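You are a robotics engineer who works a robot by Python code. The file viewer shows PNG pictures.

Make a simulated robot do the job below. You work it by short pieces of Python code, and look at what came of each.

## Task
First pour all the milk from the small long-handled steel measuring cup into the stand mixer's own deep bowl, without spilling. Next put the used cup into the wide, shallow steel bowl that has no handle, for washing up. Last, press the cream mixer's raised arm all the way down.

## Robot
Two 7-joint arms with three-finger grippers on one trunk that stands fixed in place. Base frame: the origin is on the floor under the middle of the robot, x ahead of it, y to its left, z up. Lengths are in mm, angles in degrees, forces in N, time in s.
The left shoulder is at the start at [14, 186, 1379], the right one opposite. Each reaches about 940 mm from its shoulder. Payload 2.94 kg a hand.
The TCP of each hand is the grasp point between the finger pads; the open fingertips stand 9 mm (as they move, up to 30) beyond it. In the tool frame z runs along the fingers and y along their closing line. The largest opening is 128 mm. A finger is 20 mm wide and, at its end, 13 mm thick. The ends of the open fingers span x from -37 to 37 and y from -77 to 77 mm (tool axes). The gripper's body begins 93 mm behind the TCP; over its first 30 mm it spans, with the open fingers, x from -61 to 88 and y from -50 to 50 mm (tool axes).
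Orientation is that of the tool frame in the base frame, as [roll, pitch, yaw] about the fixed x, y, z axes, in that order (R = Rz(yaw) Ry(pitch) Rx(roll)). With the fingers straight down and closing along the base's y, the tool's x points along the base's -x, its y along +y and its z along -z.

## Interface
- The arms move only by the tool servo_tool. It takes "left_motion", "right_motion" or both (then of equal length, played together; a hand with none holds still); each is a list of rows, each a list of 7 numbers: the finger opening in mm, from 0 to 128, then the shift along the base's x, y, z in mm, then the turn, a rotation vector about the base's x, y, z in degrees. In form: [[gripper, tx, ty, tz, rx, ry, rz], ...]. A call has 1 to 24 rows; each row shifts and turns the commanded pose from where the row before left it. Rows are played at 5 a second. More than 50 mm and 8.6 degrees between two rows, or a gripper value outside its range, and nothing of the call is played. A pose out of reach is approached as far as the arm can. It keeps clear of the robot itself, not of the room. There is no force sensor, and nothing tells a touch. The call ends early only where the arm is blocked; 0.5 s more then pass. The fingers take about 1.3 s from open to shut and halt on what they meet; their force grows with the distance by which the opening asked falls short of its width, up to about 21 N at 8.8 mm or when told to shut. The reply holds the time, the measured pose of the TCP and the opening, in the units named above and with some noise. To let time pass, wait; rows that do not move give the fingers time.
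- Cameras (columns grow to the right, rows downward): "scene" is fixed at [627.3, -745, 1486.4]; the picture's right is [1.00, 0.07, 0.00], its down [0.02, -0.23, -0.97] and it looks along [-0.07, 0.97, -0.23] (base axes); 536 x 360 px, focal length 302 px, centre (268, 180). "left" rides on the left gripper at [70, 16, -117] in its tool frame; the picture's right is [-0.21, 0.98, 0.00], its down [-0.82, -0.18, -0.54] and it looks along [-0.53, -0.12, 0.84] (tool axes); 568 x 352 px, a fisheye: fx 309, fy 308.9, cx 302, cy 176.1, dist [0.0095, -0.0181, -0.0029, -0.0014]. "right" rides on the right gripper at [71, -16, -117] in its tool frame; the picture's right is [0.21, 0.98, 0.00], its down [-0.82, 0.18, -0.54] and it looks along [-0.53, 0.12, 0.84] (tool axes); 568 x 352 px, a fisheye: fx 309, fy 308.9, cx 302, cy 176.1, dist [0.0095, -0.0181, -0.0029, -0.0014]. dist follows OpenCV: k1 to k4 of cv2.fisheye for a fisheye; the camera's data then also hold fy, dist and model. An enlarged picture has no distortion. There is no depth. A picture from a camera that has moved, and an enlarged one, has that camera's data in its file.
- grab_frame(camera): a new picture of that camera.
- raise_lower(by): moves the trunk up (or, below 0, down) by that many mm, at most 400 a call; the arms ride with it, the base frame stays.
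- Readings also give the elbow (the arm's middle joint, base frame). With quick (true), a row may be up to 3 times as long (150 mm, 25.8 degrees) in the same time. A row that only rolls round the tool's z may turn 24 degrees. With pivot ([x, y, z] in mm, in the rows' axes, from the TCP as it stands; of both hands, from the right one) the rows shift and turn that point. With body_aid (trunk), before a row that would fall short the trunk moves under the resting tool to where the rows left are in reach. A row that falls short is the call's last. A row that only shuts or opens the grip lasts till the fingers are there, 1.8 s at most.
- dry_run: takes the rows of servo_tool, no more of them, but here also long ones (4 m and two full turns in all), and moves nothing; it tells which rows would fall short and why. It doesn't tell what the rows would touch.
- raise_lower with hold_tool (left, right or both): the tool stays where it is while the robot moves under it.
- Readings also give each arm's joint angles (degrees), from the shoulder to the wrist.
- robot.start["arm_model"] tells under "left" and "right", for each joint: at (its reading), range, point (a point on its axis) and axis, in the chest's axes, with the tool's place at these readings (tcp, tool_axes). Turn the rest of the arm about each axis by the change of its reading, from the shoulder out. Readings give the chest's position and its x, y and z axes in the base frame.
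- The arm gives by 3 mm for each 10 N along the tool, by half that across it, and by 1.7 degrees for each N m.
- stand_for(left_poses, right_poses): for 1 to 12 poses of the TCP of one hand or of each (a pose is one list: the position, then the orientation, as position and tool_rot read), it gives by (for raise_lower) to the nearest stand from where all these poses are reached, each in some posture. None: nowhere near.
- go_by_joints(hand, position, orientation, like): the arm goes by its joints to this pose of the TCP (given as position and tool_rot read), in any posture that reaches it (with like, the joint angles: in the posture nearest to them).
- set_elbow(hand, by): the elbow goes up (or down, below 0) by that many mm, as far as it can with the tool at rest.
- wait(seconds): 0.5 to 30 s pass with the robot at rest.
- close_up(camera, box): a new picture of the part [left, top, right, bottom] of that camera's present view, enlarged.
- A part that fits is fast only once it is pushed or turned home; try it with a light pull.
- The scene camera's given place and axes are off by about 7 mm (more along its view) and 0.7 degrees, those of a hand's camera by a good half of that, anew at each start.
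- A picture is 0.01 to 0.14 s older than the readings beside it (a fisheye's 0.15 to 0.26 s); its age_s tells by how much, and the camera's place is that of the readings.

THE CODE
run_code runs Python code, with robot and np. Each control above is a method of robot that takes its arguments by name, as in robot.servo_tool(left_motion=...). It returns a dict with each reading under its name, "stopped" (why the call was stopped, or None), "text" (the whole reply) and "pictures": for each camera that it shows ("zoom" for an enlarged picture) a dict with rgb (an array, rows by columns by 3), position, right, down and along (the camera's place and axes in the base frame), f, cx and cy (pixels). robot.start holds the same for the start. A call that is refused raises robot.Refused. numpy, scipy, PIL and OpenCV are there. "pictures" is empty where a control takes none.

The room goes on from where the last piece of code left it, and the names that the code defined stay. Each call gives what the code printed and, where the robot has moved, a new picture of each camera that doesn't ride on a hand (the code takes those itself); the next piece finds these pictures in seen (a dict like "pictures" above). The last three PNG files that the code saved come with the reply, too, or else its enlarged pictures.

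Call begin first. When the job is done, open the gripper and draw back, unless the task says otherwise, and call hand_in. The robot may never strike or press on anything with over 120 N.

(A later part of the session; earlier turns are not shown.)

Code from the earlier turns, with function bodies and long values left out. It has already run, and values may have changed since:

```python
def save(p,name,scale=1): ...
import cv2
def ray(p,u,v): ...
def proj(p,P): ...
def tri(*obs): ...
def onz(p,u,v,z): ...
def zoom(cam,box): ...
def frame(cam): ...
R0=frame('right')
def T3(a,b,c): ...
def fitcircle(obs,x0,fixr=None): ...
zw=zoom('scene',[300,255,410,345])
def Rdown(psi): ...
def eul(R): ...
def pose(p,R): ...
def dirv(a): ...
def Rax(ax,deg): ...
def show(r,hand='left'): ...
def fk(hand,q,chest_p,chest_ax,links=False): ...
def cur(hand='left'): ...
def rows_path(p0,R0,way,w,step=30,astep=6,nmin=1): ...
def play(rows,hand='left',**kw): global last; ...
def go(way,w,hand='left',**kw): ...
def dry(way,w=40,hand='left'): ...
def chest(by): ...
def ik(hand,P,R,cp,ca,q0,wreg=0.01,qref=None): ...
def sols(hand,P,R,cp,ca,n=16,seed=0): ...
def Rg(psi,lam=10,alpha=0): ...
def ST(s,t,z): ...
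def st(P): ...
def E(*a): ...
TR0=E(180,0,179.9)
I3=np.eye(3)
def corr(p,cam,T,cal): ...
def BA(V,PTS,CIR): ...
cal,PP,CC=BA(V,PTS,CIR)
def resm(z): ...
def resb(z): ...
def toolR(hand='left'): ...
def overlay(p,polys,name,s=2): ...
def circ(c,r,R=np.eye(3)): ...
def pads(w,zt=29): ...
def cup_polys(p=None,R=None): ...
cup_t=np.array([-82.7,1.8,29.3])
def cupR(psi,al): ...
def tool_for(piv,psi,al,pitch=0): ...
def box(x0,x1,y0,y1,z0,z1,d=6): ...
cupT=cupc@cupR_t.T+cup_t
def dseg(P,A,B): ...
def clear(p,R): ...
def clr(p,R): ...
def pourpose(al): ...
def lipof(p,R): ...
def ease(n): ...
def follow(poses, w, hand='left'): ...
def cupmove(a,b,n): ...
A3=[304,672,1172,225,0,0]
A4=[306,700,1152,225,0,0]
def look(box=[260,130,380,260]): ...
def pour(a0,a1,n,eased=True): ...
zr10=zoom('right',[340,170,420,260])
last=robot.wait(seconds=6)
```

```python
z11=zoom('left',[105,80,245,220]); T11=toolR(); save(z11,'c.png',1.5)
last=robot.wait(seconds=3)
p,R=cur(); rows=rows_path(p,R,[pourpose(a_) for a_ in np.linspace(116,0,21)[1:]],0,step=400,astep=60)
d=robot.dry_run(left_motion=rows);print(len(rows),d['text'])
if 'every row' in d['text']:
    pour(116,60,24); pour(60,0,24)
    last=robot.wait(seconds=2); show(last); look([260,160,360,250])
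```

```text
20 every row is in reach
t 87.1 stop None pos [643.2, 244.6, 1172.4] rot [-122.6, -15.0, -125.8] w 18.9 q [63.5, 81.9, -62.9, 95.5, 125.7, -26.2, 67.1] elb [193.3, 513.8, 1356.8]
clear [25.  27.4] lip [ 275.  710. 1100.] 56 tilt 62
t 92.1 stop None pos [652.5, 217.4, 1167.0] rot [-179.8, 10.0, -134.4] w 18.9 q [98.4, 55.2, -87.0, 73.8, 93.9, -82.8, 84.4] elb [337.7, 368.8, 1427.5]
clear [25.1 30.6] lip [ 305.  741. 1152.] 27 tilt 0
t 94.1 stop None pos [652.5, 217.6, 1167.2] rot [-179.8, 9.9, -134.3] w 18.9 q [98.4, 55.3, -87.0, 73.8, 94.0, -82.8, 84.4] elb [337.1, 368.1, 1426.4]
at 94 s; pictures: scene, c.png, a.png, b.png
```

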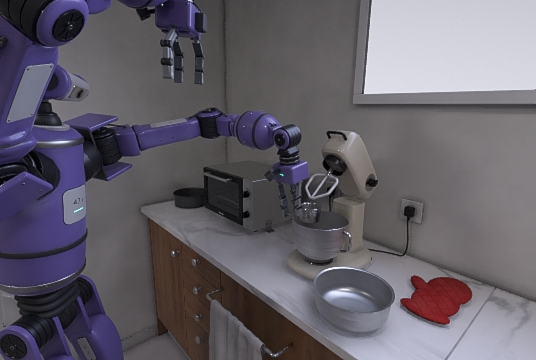

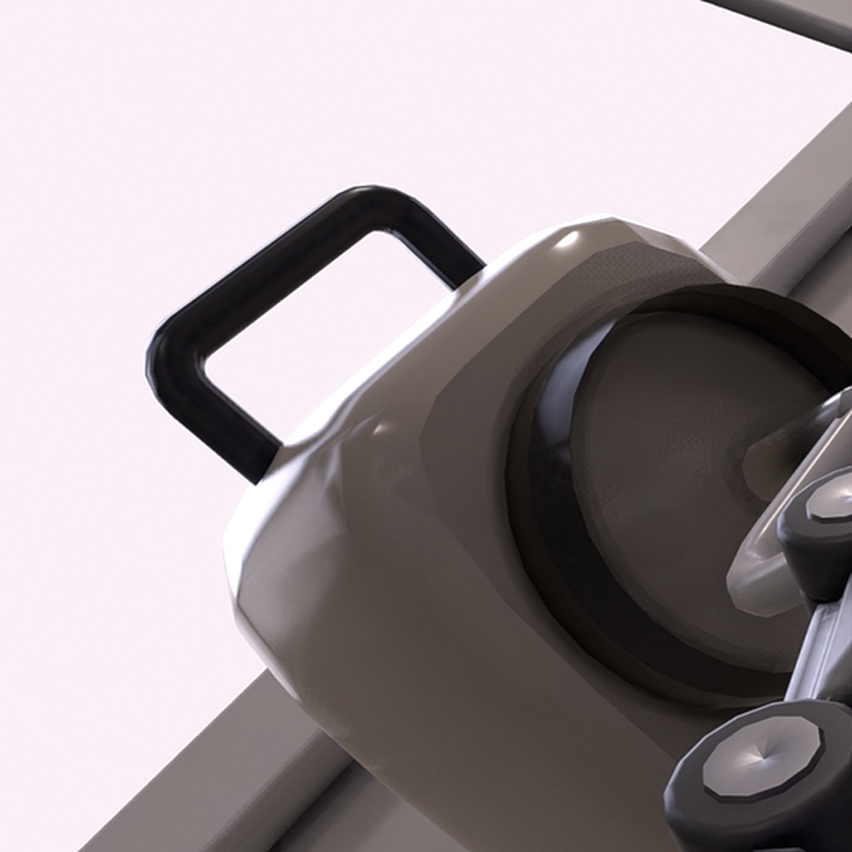

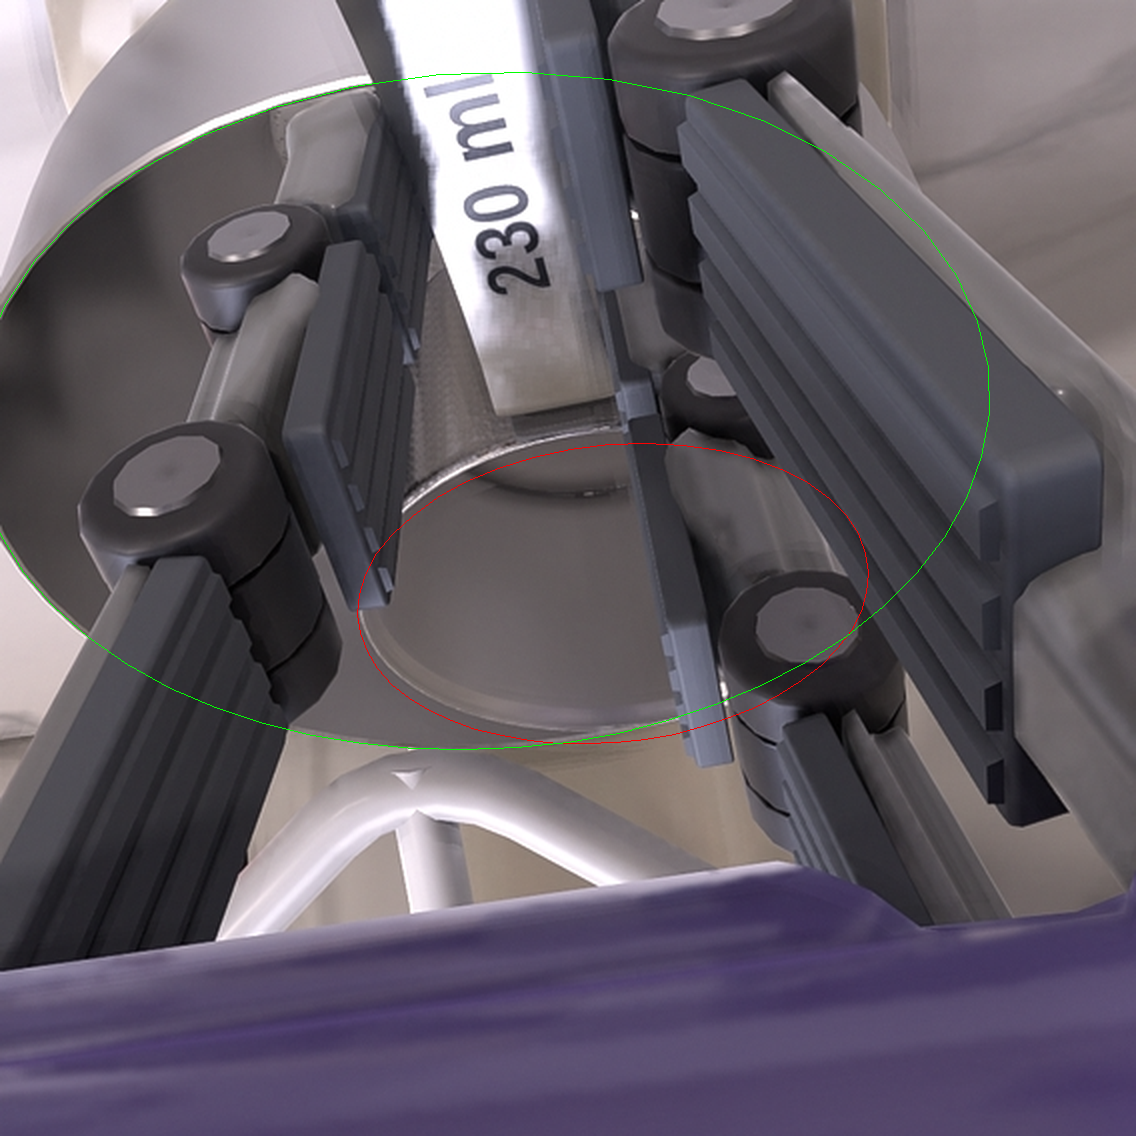

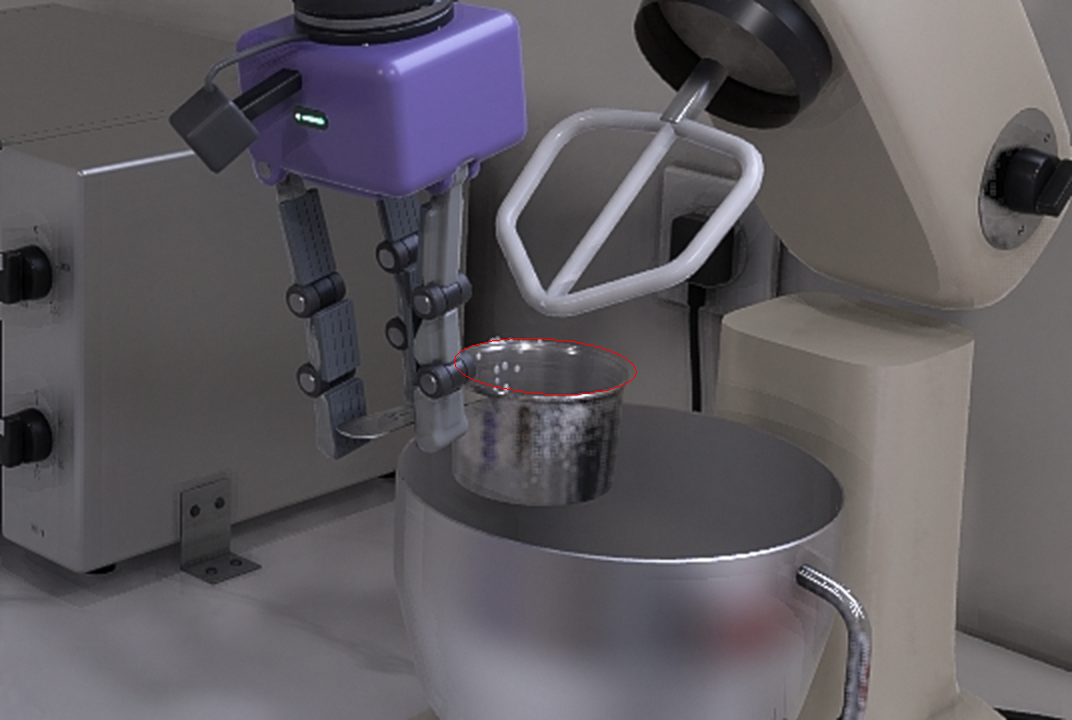

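```python
cupmove(A4,A3,8); A5=[306,545,1172,225,0,0]; cupmove(A3,A5,14)
A6=[400,520,1100,200,0,0]; print([np.round(clr(*tool_for(ST(*v[:3]),*v[3:])),0) for v in [np.array(A5)+(np.array(A6)-A5)*u for u in np.linspace(0,1,5)]])
cupmove(A5,A6,14); last=robot.wait(seconds=0.7); show(last)
WB=CC['wide']
Ww=corr(zw,'s',I3,cal)
overlay(Ww,[(circ([*WB[:2],997.6],111),'lime'),(circ([*WB[:2],997.6],103),'lime'),(circ([*WB[:2],960],103),'red'),(circ([*WB[:2],940],100),'yellow'),(circ([*WB[:2],925],92),'cyan'),(circ([*WB[:2],915],78),'magenta')],'a.png')
save(frame('left'),'b.png',2)
zr12=zoom('right',[325,150,425,260]); save(zr12,'c.png',1.5)
```

```text
t 95.9 stop None pos [630.1, 195.3, 1185.4] rot [-179.9, 10.3, -134.8] w 18.9 q [101.2, 56.5, -87.7, 79.6, 95.0, -84.0, 88.7] elb [334.8, 368.0, 1445.1]
t 99.0 stop None pos [543.1, 108.7, 1186.2] rot [-179.9, 9.6, -134.8] w 18.9 q [104.2, 55.9, -86.8, 98.8, 96.0, -84.8, 108.8] elb [333.5, 362.6, 1461.1]
[array([53., 87.]), array([53., 97.]), array([ 60., 112.]), array([ 70., 131.]), array([ 80., 153.])]
t 102.1 stop None pos [569.5, 50.8, 1116.3] rot [-179.7, 10.6, -159.4] w 18.9 q [99.4, 47.1, -88.3, 93.7, 89.0, -76.6, 88.4] elb [363.9, 323.0, 1419.7]
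t 102.8 stop None pos [569.4, 51.1, 1116.4] rot [-179.7, 10.6, -159.4] w 18.9 q [99.4, 47.2, -88.3, 93.7, 89.0, -76.6, 88.4] elb [363.9, 323.0, 1419.7]
at 103 s; pictures: scene, a.png, b.png, c.png
```

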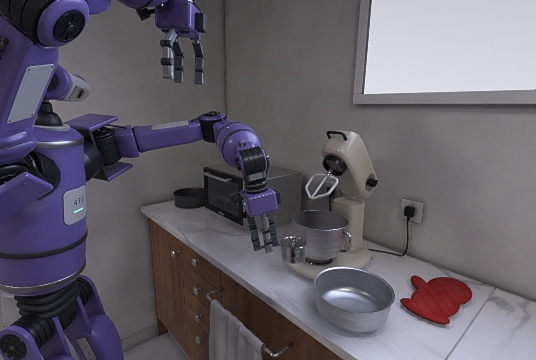

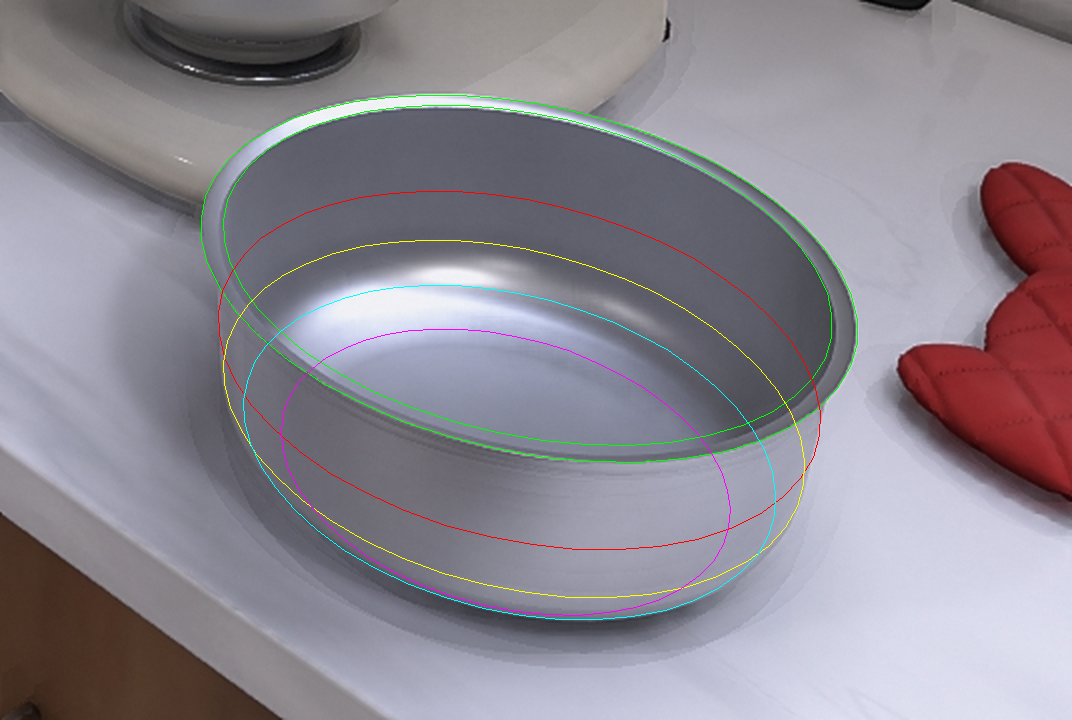

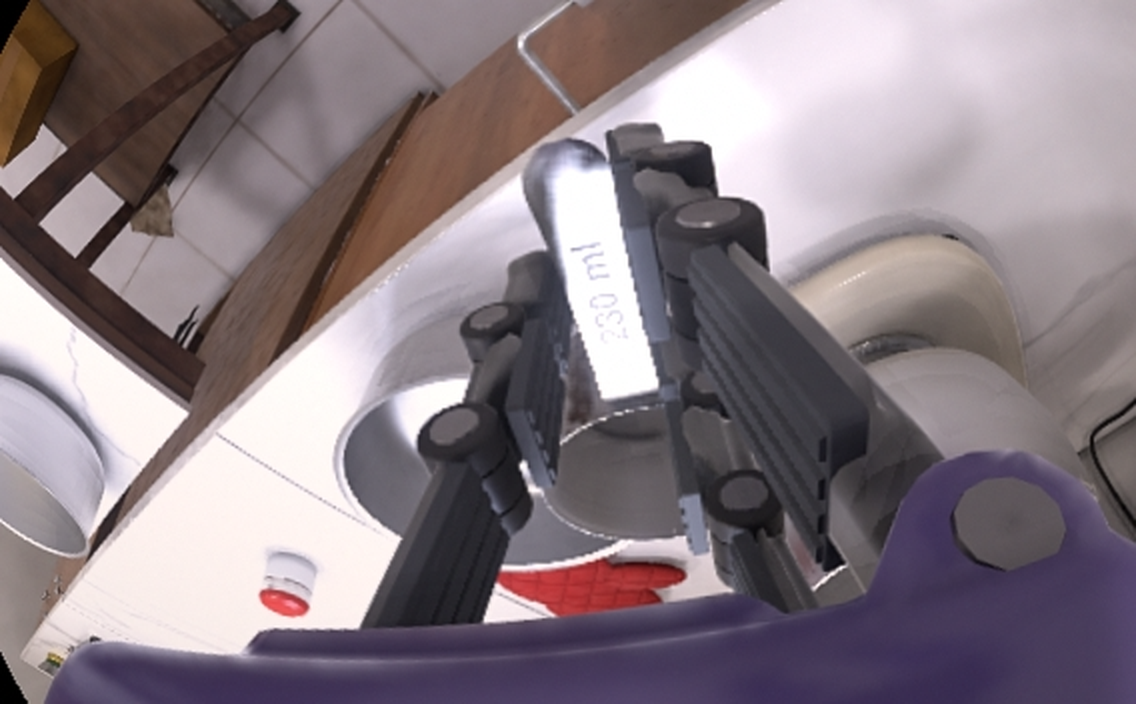

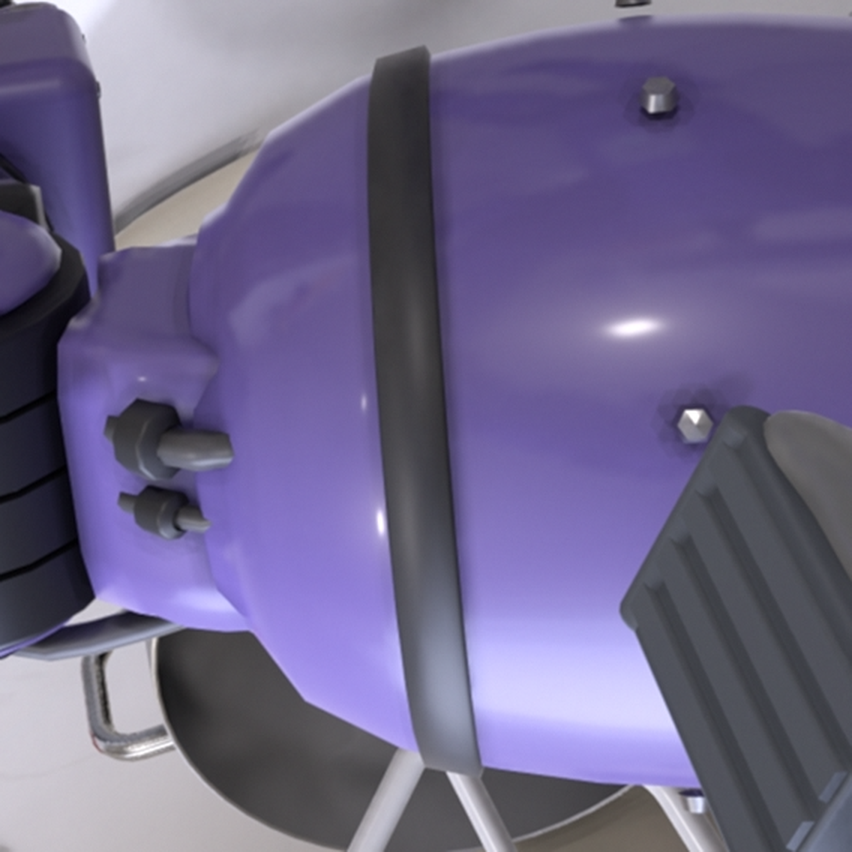

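```python
Rc0=corr(R0,'r',TR0,cal)
print('table',[onz(Rc0,u/2,v/2,z).round() for z in(750,900) for u,v in[(372,375),(260,245),(90,0)]])
prof=np.array([(0,915),(68,915),(78,917),(90,925.5),(98,940),(101.5,960),(103,997.6),(111,997.6)])
def dprof(P):
    q=np.c_[np.linalg.norm(P[:,:2]-WB[:2],axis=1),P[:,2],0*P[:,2]];pr=np.c_[prof,np.zeros(len(prof))]
    d=np.min([dseg(q,pr[i],pr[i+1]) for i in range(len(pr)-1)],0)
    ins=(q[:,1]>997.6)|(q[:,0]<np.interp(q[:,1],prof[1:-1,1],prof[1:-1,0]));return np.where(ins,d,-d)
def fingers(w):
    e=w/2;return np.vstack([box(x-10,x+10,*y,0,30,4) for x,y in((27,(e,e+14)),(-27,(e,e+14)),(0,(-e-14,-e)))]+[box(x-13,x+13,*y,-93,2,4) for x,y in((27,(e,e+25)),(-27,(e,e+25)),(0,(-e-25,-e)))])
F=fingers(32)
for off in(32,36,40,44):
  for lat in(0,8,16):
    psi=170;c=np.r_[WB[:2],968]-off*dirv(psi)+lat*dirv(psi+90)
    p,R=tool_for(c,psi,0);Rm=R.as_matrix();P=cupT@Rm.T+p
    print(off,lat,'fing',dprof(F@Rm.T+p).min().round(1),'cup wall',dprof(P[P[:,2]>925]).min().round(1),'cup bottom',dprof(P[P[:,2]<925]).min().round(1),p.round(),robot.stand_for(left_poses=[pose(p,R),pose(p+[0,0,110],R)])['by'])
d=dry([([350,-150,1520],Rg(180,10)),([350,-300,1400],Rg(200,30))],128,'right')
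```

```text
table [array([1022., -331.,  750.]), array([ 781., -563.,  750.]), array([ 320., -998.,  750.]), array([ 902., -282.,  900.]), array([ 699., -477.,  900.]), array([ 312., -843.,  900.])]
32 0 fing -1.9 cup wall 9.2 cup bottom 1.0 [764.  37. 982.] -200.0
32 8 fing 0.2 cup wall 8.0 cup bottom 1.0 [762.  29. 982.] -200.0
32 16 fing 2.3 cup wall 6.1 cup bottom 0.4 [761.  21. 982.] -200.0
36 0 fing 1.3 cup wall 11.8 cup bottom 0.4 [767.  36. 982.] -200.0
36 8 fing 4.0 cup wall 11.4 cup bottom 0.2 [766.  28. 982.] -200.0
36 16 fing 6.2 cup wall 9.9 cup bottom -0.3 [765.  20. 982.] -200.0
40 0 fing 5.0 cup wall 9.6 cup bottom -0.4 [771.  35. 982.] -200.0
40 8 fing 7.8 cup wall 9.1 cup bottom -0.5 [770.  27. 982.] -200.0
40 16 fing 10.1 cup wall 7.8 cup bottom -1.0 [769.  19. 982.] -200.0
44 0 fing 8.6 cup wall 7.2 cup bottom -1.4 [775.  34. 982.] -200.0
44 8 fing 11.6 cup wall 6.8 cup bottom -1.8 [774.  27. 982.] -200.0
44 16 fing 13.9 cup wall 5.6 cup bottom -3.0 [773.  19. 982.] -200.0
2 every row is in reach
at 103 s; pictures: scene
```

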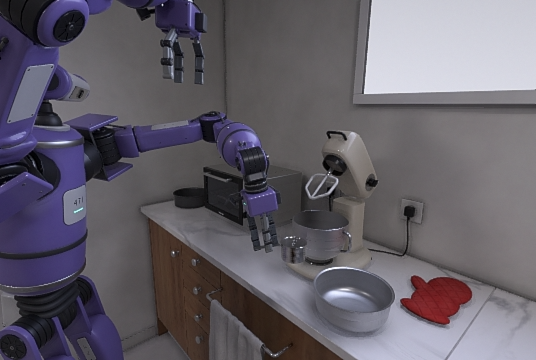

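```python
go([([350,-150,1520],Rg(180,10)),([350,-300,1400],Rg(200,30))],128,'right')
last=robot.raise_lower(by=-110,hold_tool='left'); show(last); show(last,'right'); print(last['text'].split('\n')[-5:])
```

```text
t 105.8 stop None pos [350.2, -300.7, 1401.4] rot [180.0, 30.1, -159.9] w 128.1 q [125.2, 117.3, -78.8, 129.7, -64.0, 83.7, -157.0] elb [5.2, -539.8, 1465.2]
t 108.2 stop None pos [569.8, 51.6, 1117.4] rot [-179.7, 10.7, -159.4] w 18.9 q [122.8, 59.2, -77.6, 106.1, 95.1, -91.0, 94.7] elb [405.7, 354.3, 1340.3]
t 108.2 stop None pos [349.3, -299.9, 1290.7] rot [-179.8, 29.9, -159.8] w 128.1 q [110.6, 136.6, -43.2, 134.4, -50.0, 80.3, -163.2] elb [-23.0, -514.3, 1363.0]
['right_joint angles: [110.6, 136.6, -43.2, 134.4, -50.0, 80.3, -163.2]', 'right_elbow: [-23.0, -514.3, 1363.0]', 'trunk travel left (down, up): [-437.0, 110.0]', 'chest position: [47.3, -0.9, 1232.9]', 'chest axes: [[0.9033, 0.0, -0.429], [0.0, 1.0, 0.0], [0.429, 0.0, 0.9033]]']
at 108 s; pictures: scene
```

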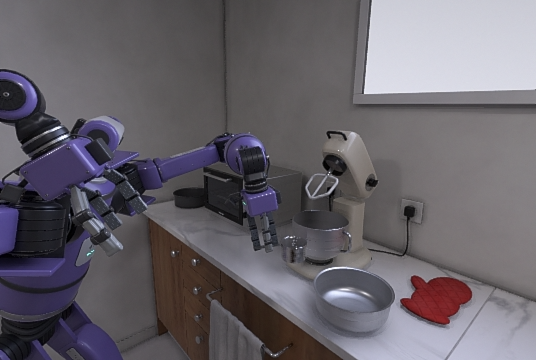

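```python
last=robot.raise_lower(by=-100,hold_tool='left'); show(last); show(last,'right'); print(last['text'].split('\n')[-4:])
psi=170;cfin=np.r_[WB[:2],968]-40*dirv(psi)+10*dirv(psi+90)
B1=[*st(cfin+[0,0,110]),170,0,0]; B2=[*st(cfin),170,0,0]
d=dry([tool_for(ST(*v[:3]),*v[3:]) for v in (B1,B2)],0)
```

```text
t 110.4 stop None pos [569.9, 52.0, 1117.4] rot [-179.7, 10.7, -159.4] w 18.9 q [137.4, 61.3, -71.3, 102.7, 102.5, -102.3, 93.9] elb [416.9, 347.9, 1275.2]
t 110.4 stop None pos [350.2, -300.0, 1190.9] rot [-180.0, 29.9, -160.0] w 128.1 q [118.8, 141.2, -40.9, 135.2, -47.2, 82.6, -163.8] elb [-17.3, -508.3, 1251.5]
['right_elbow: [-17.3, -508.3, 1251.5]', 'trunk travel left (down, up): [-337.0, 210.0]', 'chest position: [67.4, 0.5, 1129.4]', 'chest axes: [[0.8405, 0.0, -0.5418], [0.0, 1.0, 0.0], [0.5418, 0.0, 0.8405]]']
2 every row is in reach
at 110 s; pictures: scene
```

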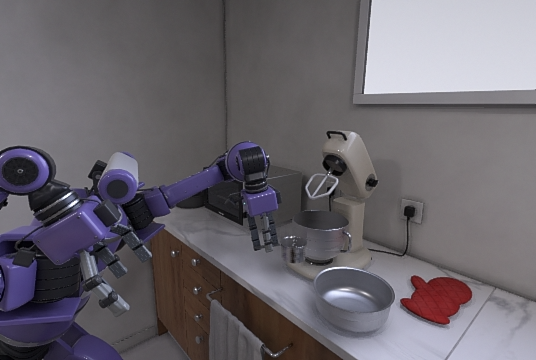

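```python
B1=[*st(cfin+[0,0,97]),170,0,0]
cupmove(A6,B1,18); last=robot.wait(seconds=0.7); show(last)
def lookw():
    p,R=cur();Rm=R.as_matrix();c=p+Rm@cup_t;print('cup',c,'target',cfin,'tilt',lipof(p,R)[1])
    z=zoom('left',[150,0,470,320]); overlay(corr(z,'l',toolR(),cal),cup_polys()[:1]+[(circ(WB[:3],103),'lime'),(circ(WB[:3],111),'lime')],'a.png')
    z=zoom('scene',[290,230,410,345]); overlay(corr(z,'s',I3,cal),cup_polys()+[(circ(WB[:3],111),'lime')],'b.png')
lookw()
```

```text
t 114.4 stop None pos [769.2, 24.3, 1079.7] rot [-179.8, 9.6, 170.5] w 18.9 q [134.2, 40.6, -74.9, 51.7, 93.3, -95.1, 31.6] elb [463.3, 227.6, 1231.6]
t 115.1 stop None pos [769.1, 24.7, 1080.0] rot [-179.8, 9.7, 170.6] w 18.9 q [134.2, 40.7, -74.9, 51.8, 93.2, -95.1, 31.6] elb [463.3, 227.6, 1231.6]
cup [ 854.67   12.25 1065.05] target [855.28  12.58 968.  ] tilt 0.3999999999985575
at 115 s; pictures: scene, a.png, b.png
```

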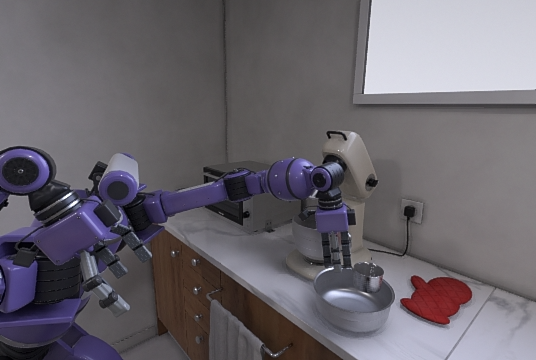

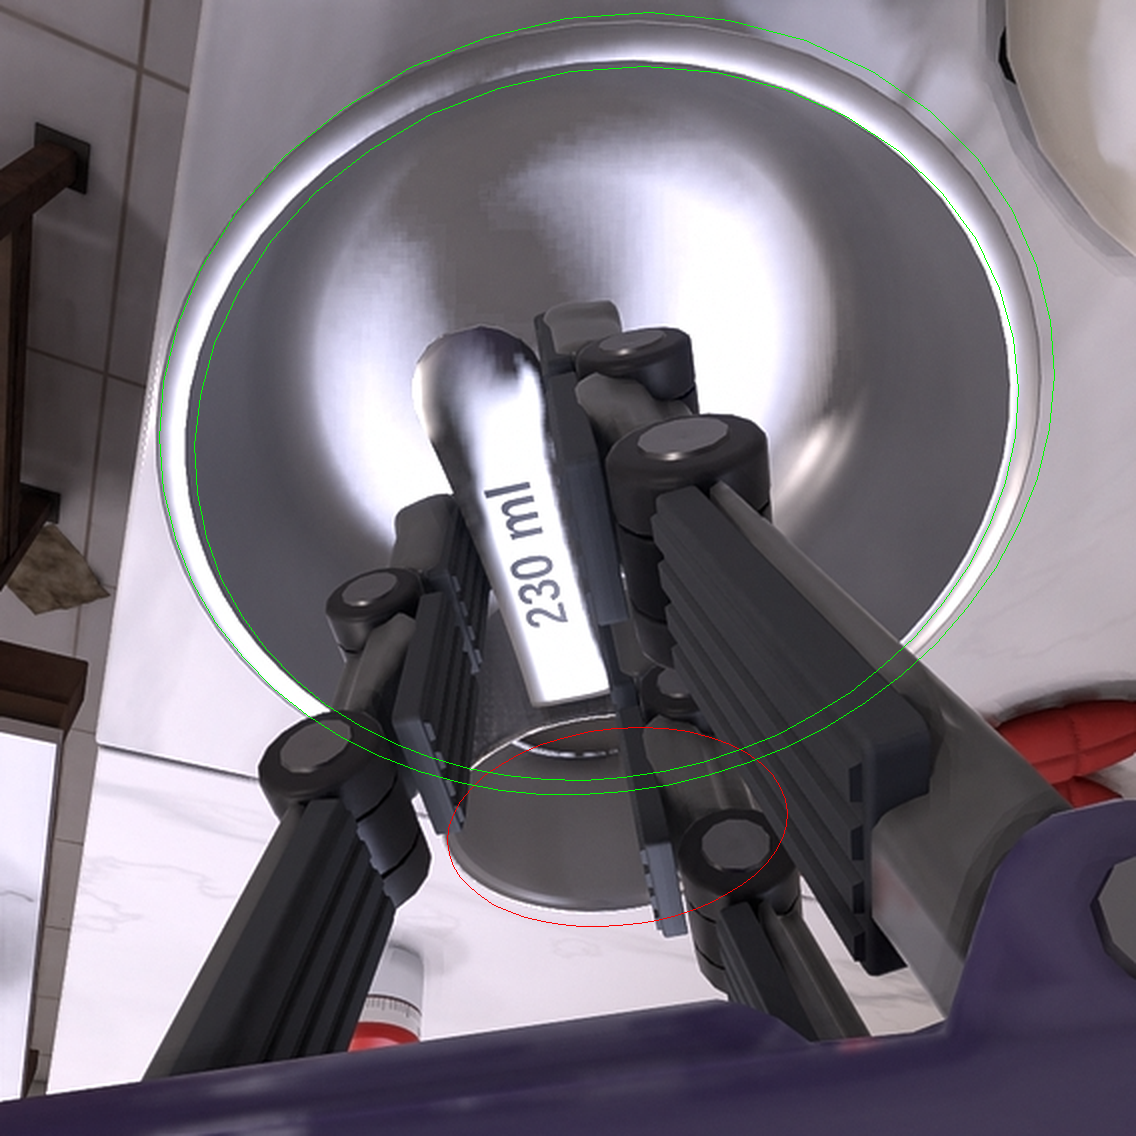

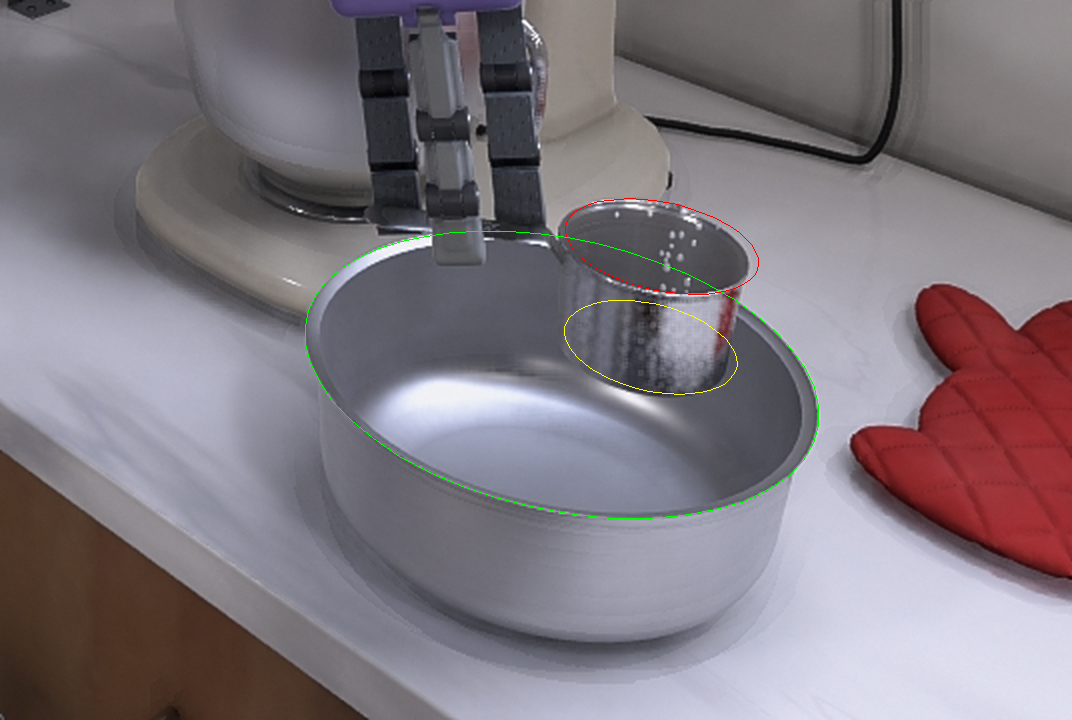

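```python
B2=[*st(cfin+[0,0,5]),170,0,0]
cupmove(B1,B2,16); last=robot.wait(seconds=0.7); show(last); lookw()
zh0=zoom('left',[200,50,420,290])
```

```text
t 118.6 stop None pos [770.2, 24.1, 986.4] rot [179.8, 10.0, 170.4] w 18.9 q [127.0, 42.7, -77.5, 60.2, 91.2, -86.7, 36.1] elb [473.2, 249.6, 1190.1]
t 119.3 stop None pos [770.0, 24.2, 986.8] rot [179.8, 10.1, 170.4] w 18.9 q [127.0, 42.7, -77.5, 60.2, 91.2, -86.7, 36.2] elb [473.5, 250.0, 1189.4]
cup [855.66  11.64 972.46] target [855.28  12.58 968.  ] tilt 0.3938012473932392
at 119 s; pictures: scene, a.png, b.png
```

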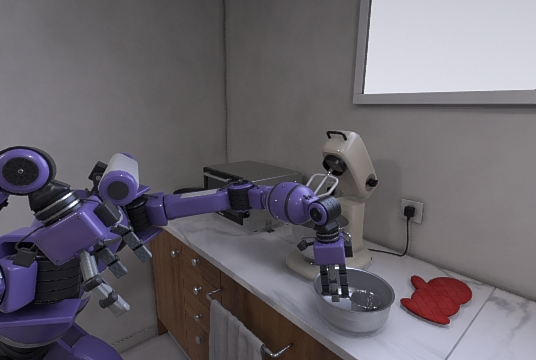

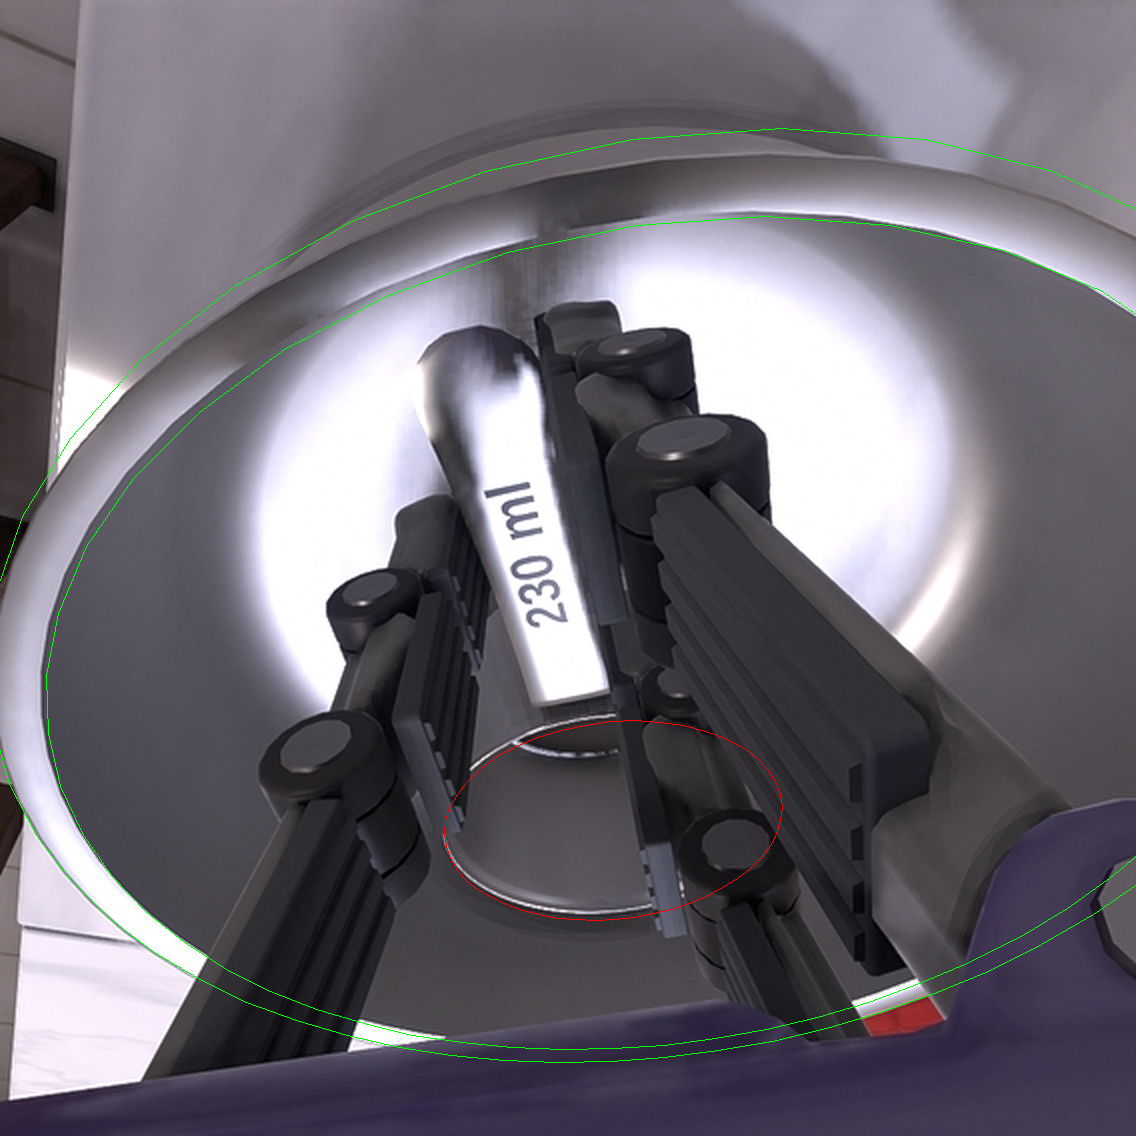

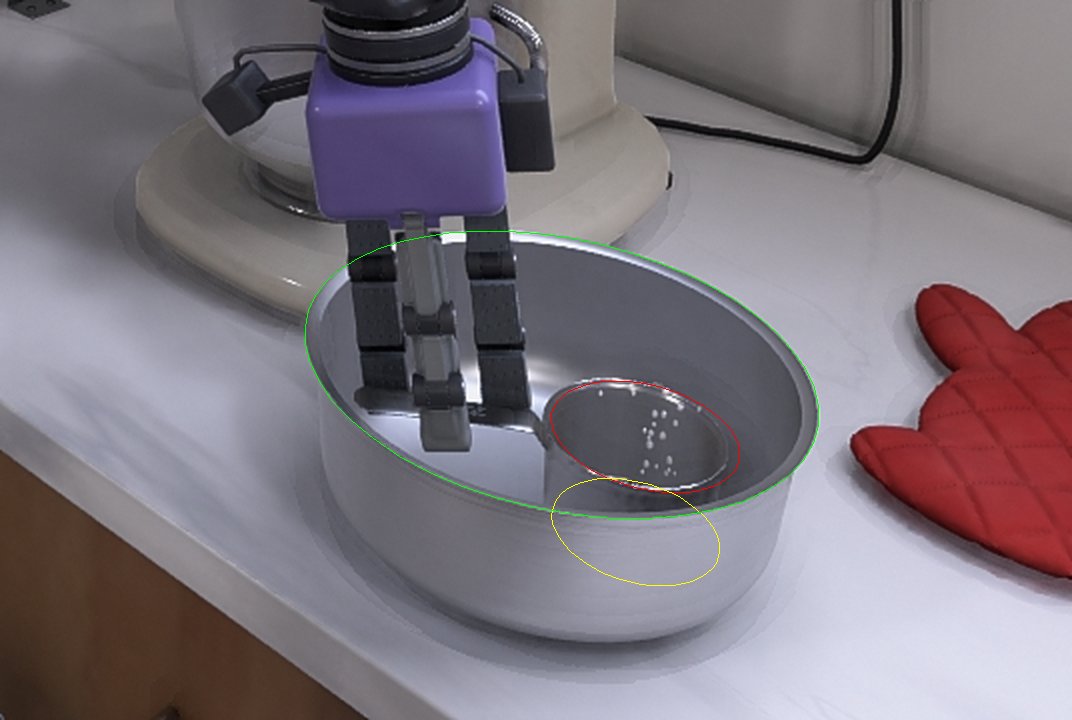

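```python
def shift(a,b,box):
    x0,y0,x1,y1=box;ga=cv2.cvtColor(a['rgb'],cv2.COLOR_RGB2GRAY).astype(np.float32);gb=cv2.cvtColor(b['rgb'],cv2.COLOR_RGB2GRAY).astype(np.float32)
    m=cv2.matchTemplate(gb[y0-15:y1+15,x0-15:x1+15],ga[y0:y1,x0:x1],cv2.TM_CCOEFF_NORMED);j,i=np.unravel_index(m.argmax(),m.shape);return i-15,j-15,round(float(m.max()),2)
for k in range(4):
    last=robot.servo_tool(left_motion=[[0,0,0,-2,0,0,0]]); last=robot.wait(seconds=0.5)
    z=zoom('left',[200,50,420,290]);s1=shift(zh0,z,(225,470,325,525));s2=shift(zh0,z,(215,170,305,305))
    print(last['left_position'],last['left_tool_rot'],last['left_width'],'rim',s1,'text',s2)
    if abs(s1[1])>=2: break
save(z,'c.png',1.5); lookw()
```

```text
[769.3, 24.5, 983.8] [179.8, 10.1, 170.4] 18.9 rim (np.int64(0), np.int64(0), 1.0) text (np.int64(0), np.int64(0), 1.0)
[769.3, 23.9, 983.6] [-180.0, 10.3, 170.3] 18.9 rim (np.int64(0), np.int64(0), 0.99) text (np.int64(0), np.int64(0), 1.0)
[769.7, 25.1, 981.6] [-179.9, 10.5, 170.4] 18.9 rim (np.int64(0), np.int64(0), 0.98) text (np.int64(0), np.int64(0), 1.0)
[770.0, 24.6, 979.5] [-179.9, 10.5, 170.5] 18.9 rim (np.int64(2), np.int64(7), 0.98) text (np.int64(0), np.int64(1), 0.98)
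cup [855.76  12.02 965.76] target [855.28  12.58 968.  ] tilt 0.4119226315541672
at 123 s; pictures: scene, c.png, a.png, b.png
```

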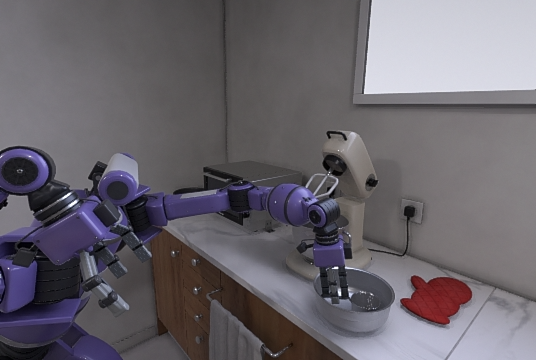

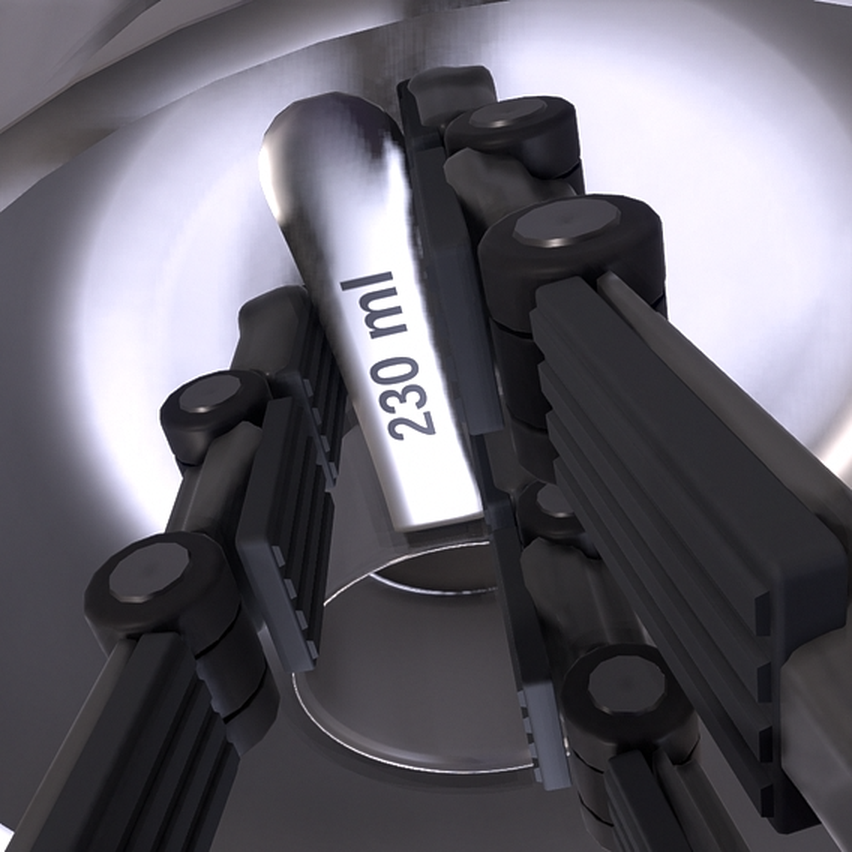

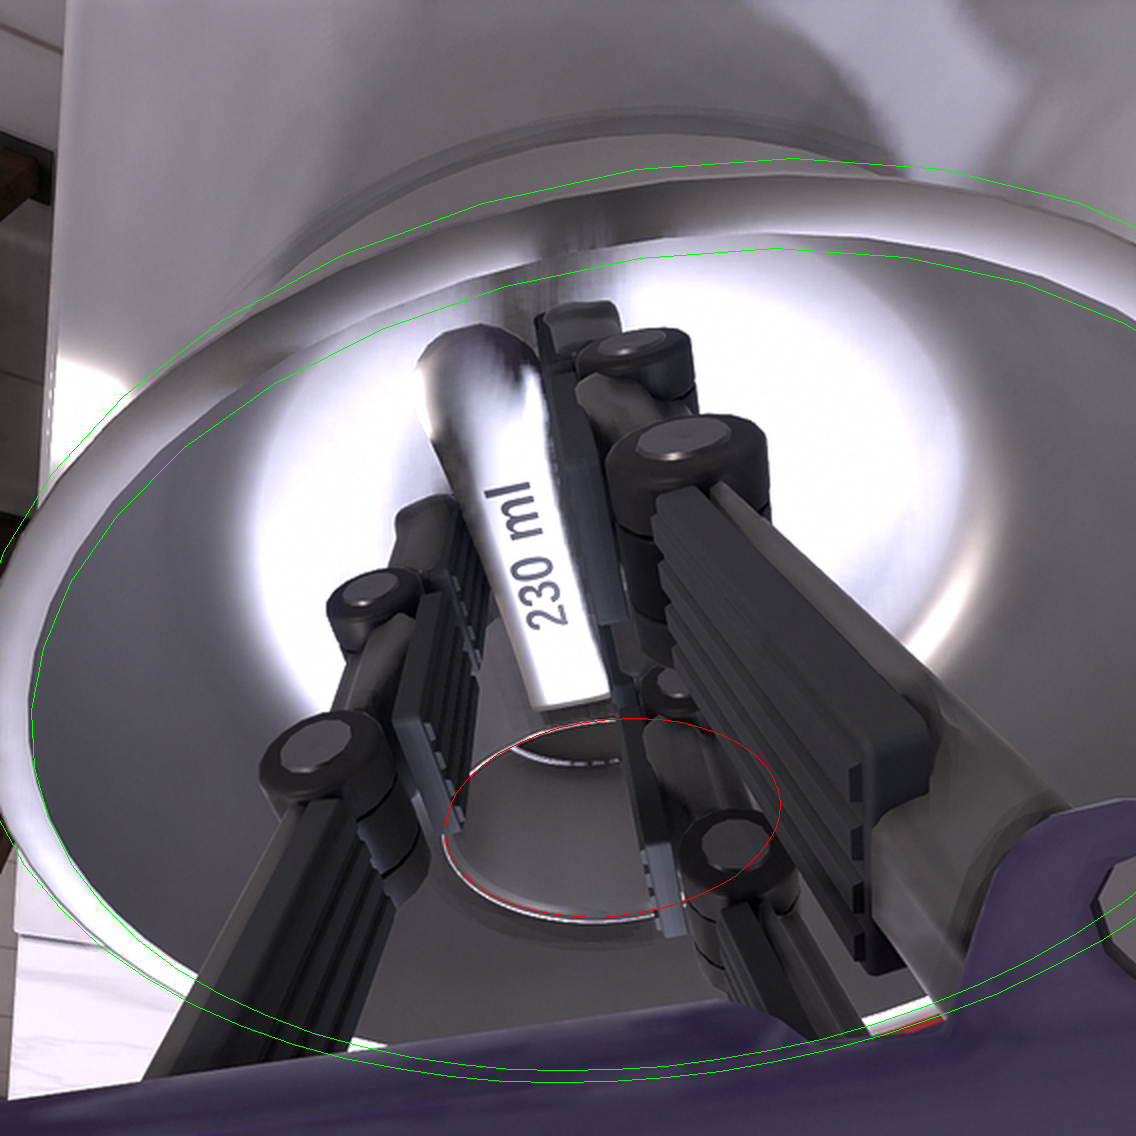

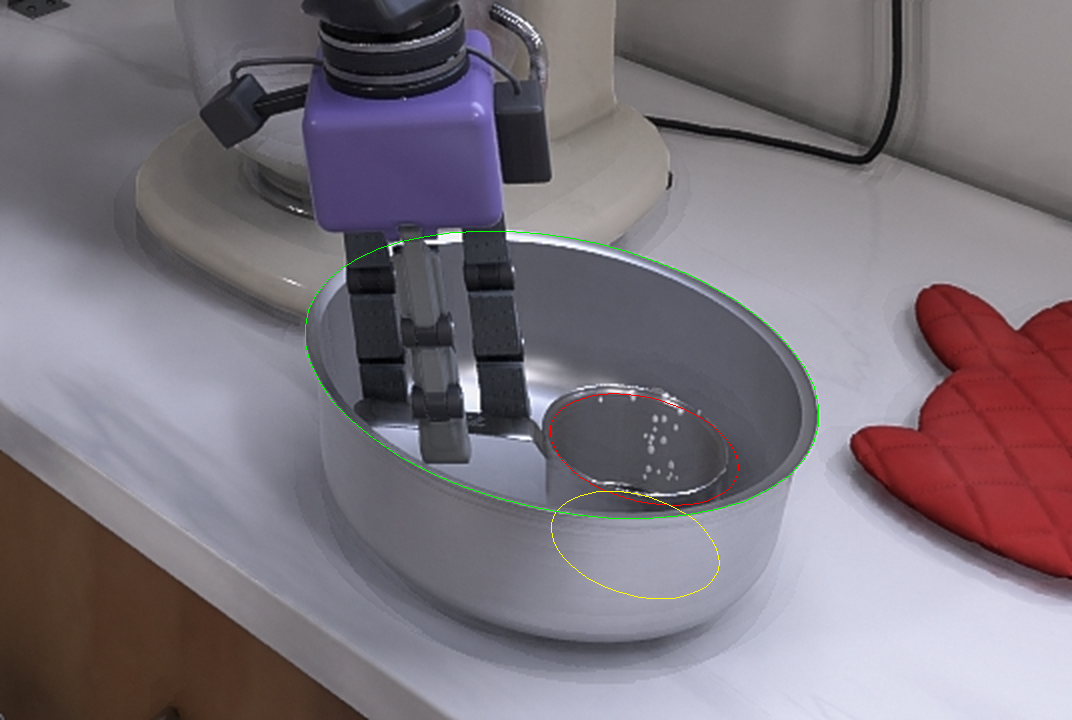

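```python
play([[w,0,0,0,0,0,0] for w in (10,16,20,24,28,32)]); last=robot.wait(seconds=1); show(last)
z=zoom('left',[150,0,470,320]); save(z,'c.png',1.5)
p,R=cur(); follow([(p,R)]+[(p+[0,0,110*u],R) for u in ease(14)],32)
last=robot.wait(seconds=0.7); show(last)
z=zoom('left',[150,0,470,320]); overlay(corr(z,'l',toolR(),cal),[(circ(WB[:3],111),'lime')],'a.png')
z=zoom('scene',[290,230,410,345]); overlay(corr(z,'s',I3,cal),[(circ(WB[:3],111),'lime')],'b.png')
```

```text
t 125.3 stop None pos [769.9, 24.1, 977.9] rot [-179.7, 10.3, 170.4] w 31.9 q [126.0, 42.9, -77.3, 60.8, 90.8, -85.8, 36.4] elb [473.0, 252.7, 1184.6]
t 126.3 stop None pos [769.9, 24.1, 977.9] rot [-179.7, 10.3, 170.4] w 31.9 q [126.0, 42.9, -77.3, 60.8, 90.8, -85.8, 36.4] elb [473.0, 252.7, 1184.6]
t 129.3 stop None pos [769.6, 24.0, 1087.6] rot [-179.7, 10.3, 170.4] w 31.9 q [134.3, 40.7, -73.3, 51.5, 92.2, -95.8, 31.5] elb [468.5, 228.2, 1231.1]
t 130.0 stop None pos [769.7, 24.0, 1087.5] rot [-179.7, 10.3, 170.4] w 31.9 q [134.3, 40.7, -73.3, 51.6, 92.2, -95.8, 31.5] elb [468.5, 228.2, 1231.1]
at 130 s; pictures: scene, c.png, a.png, b.png
```

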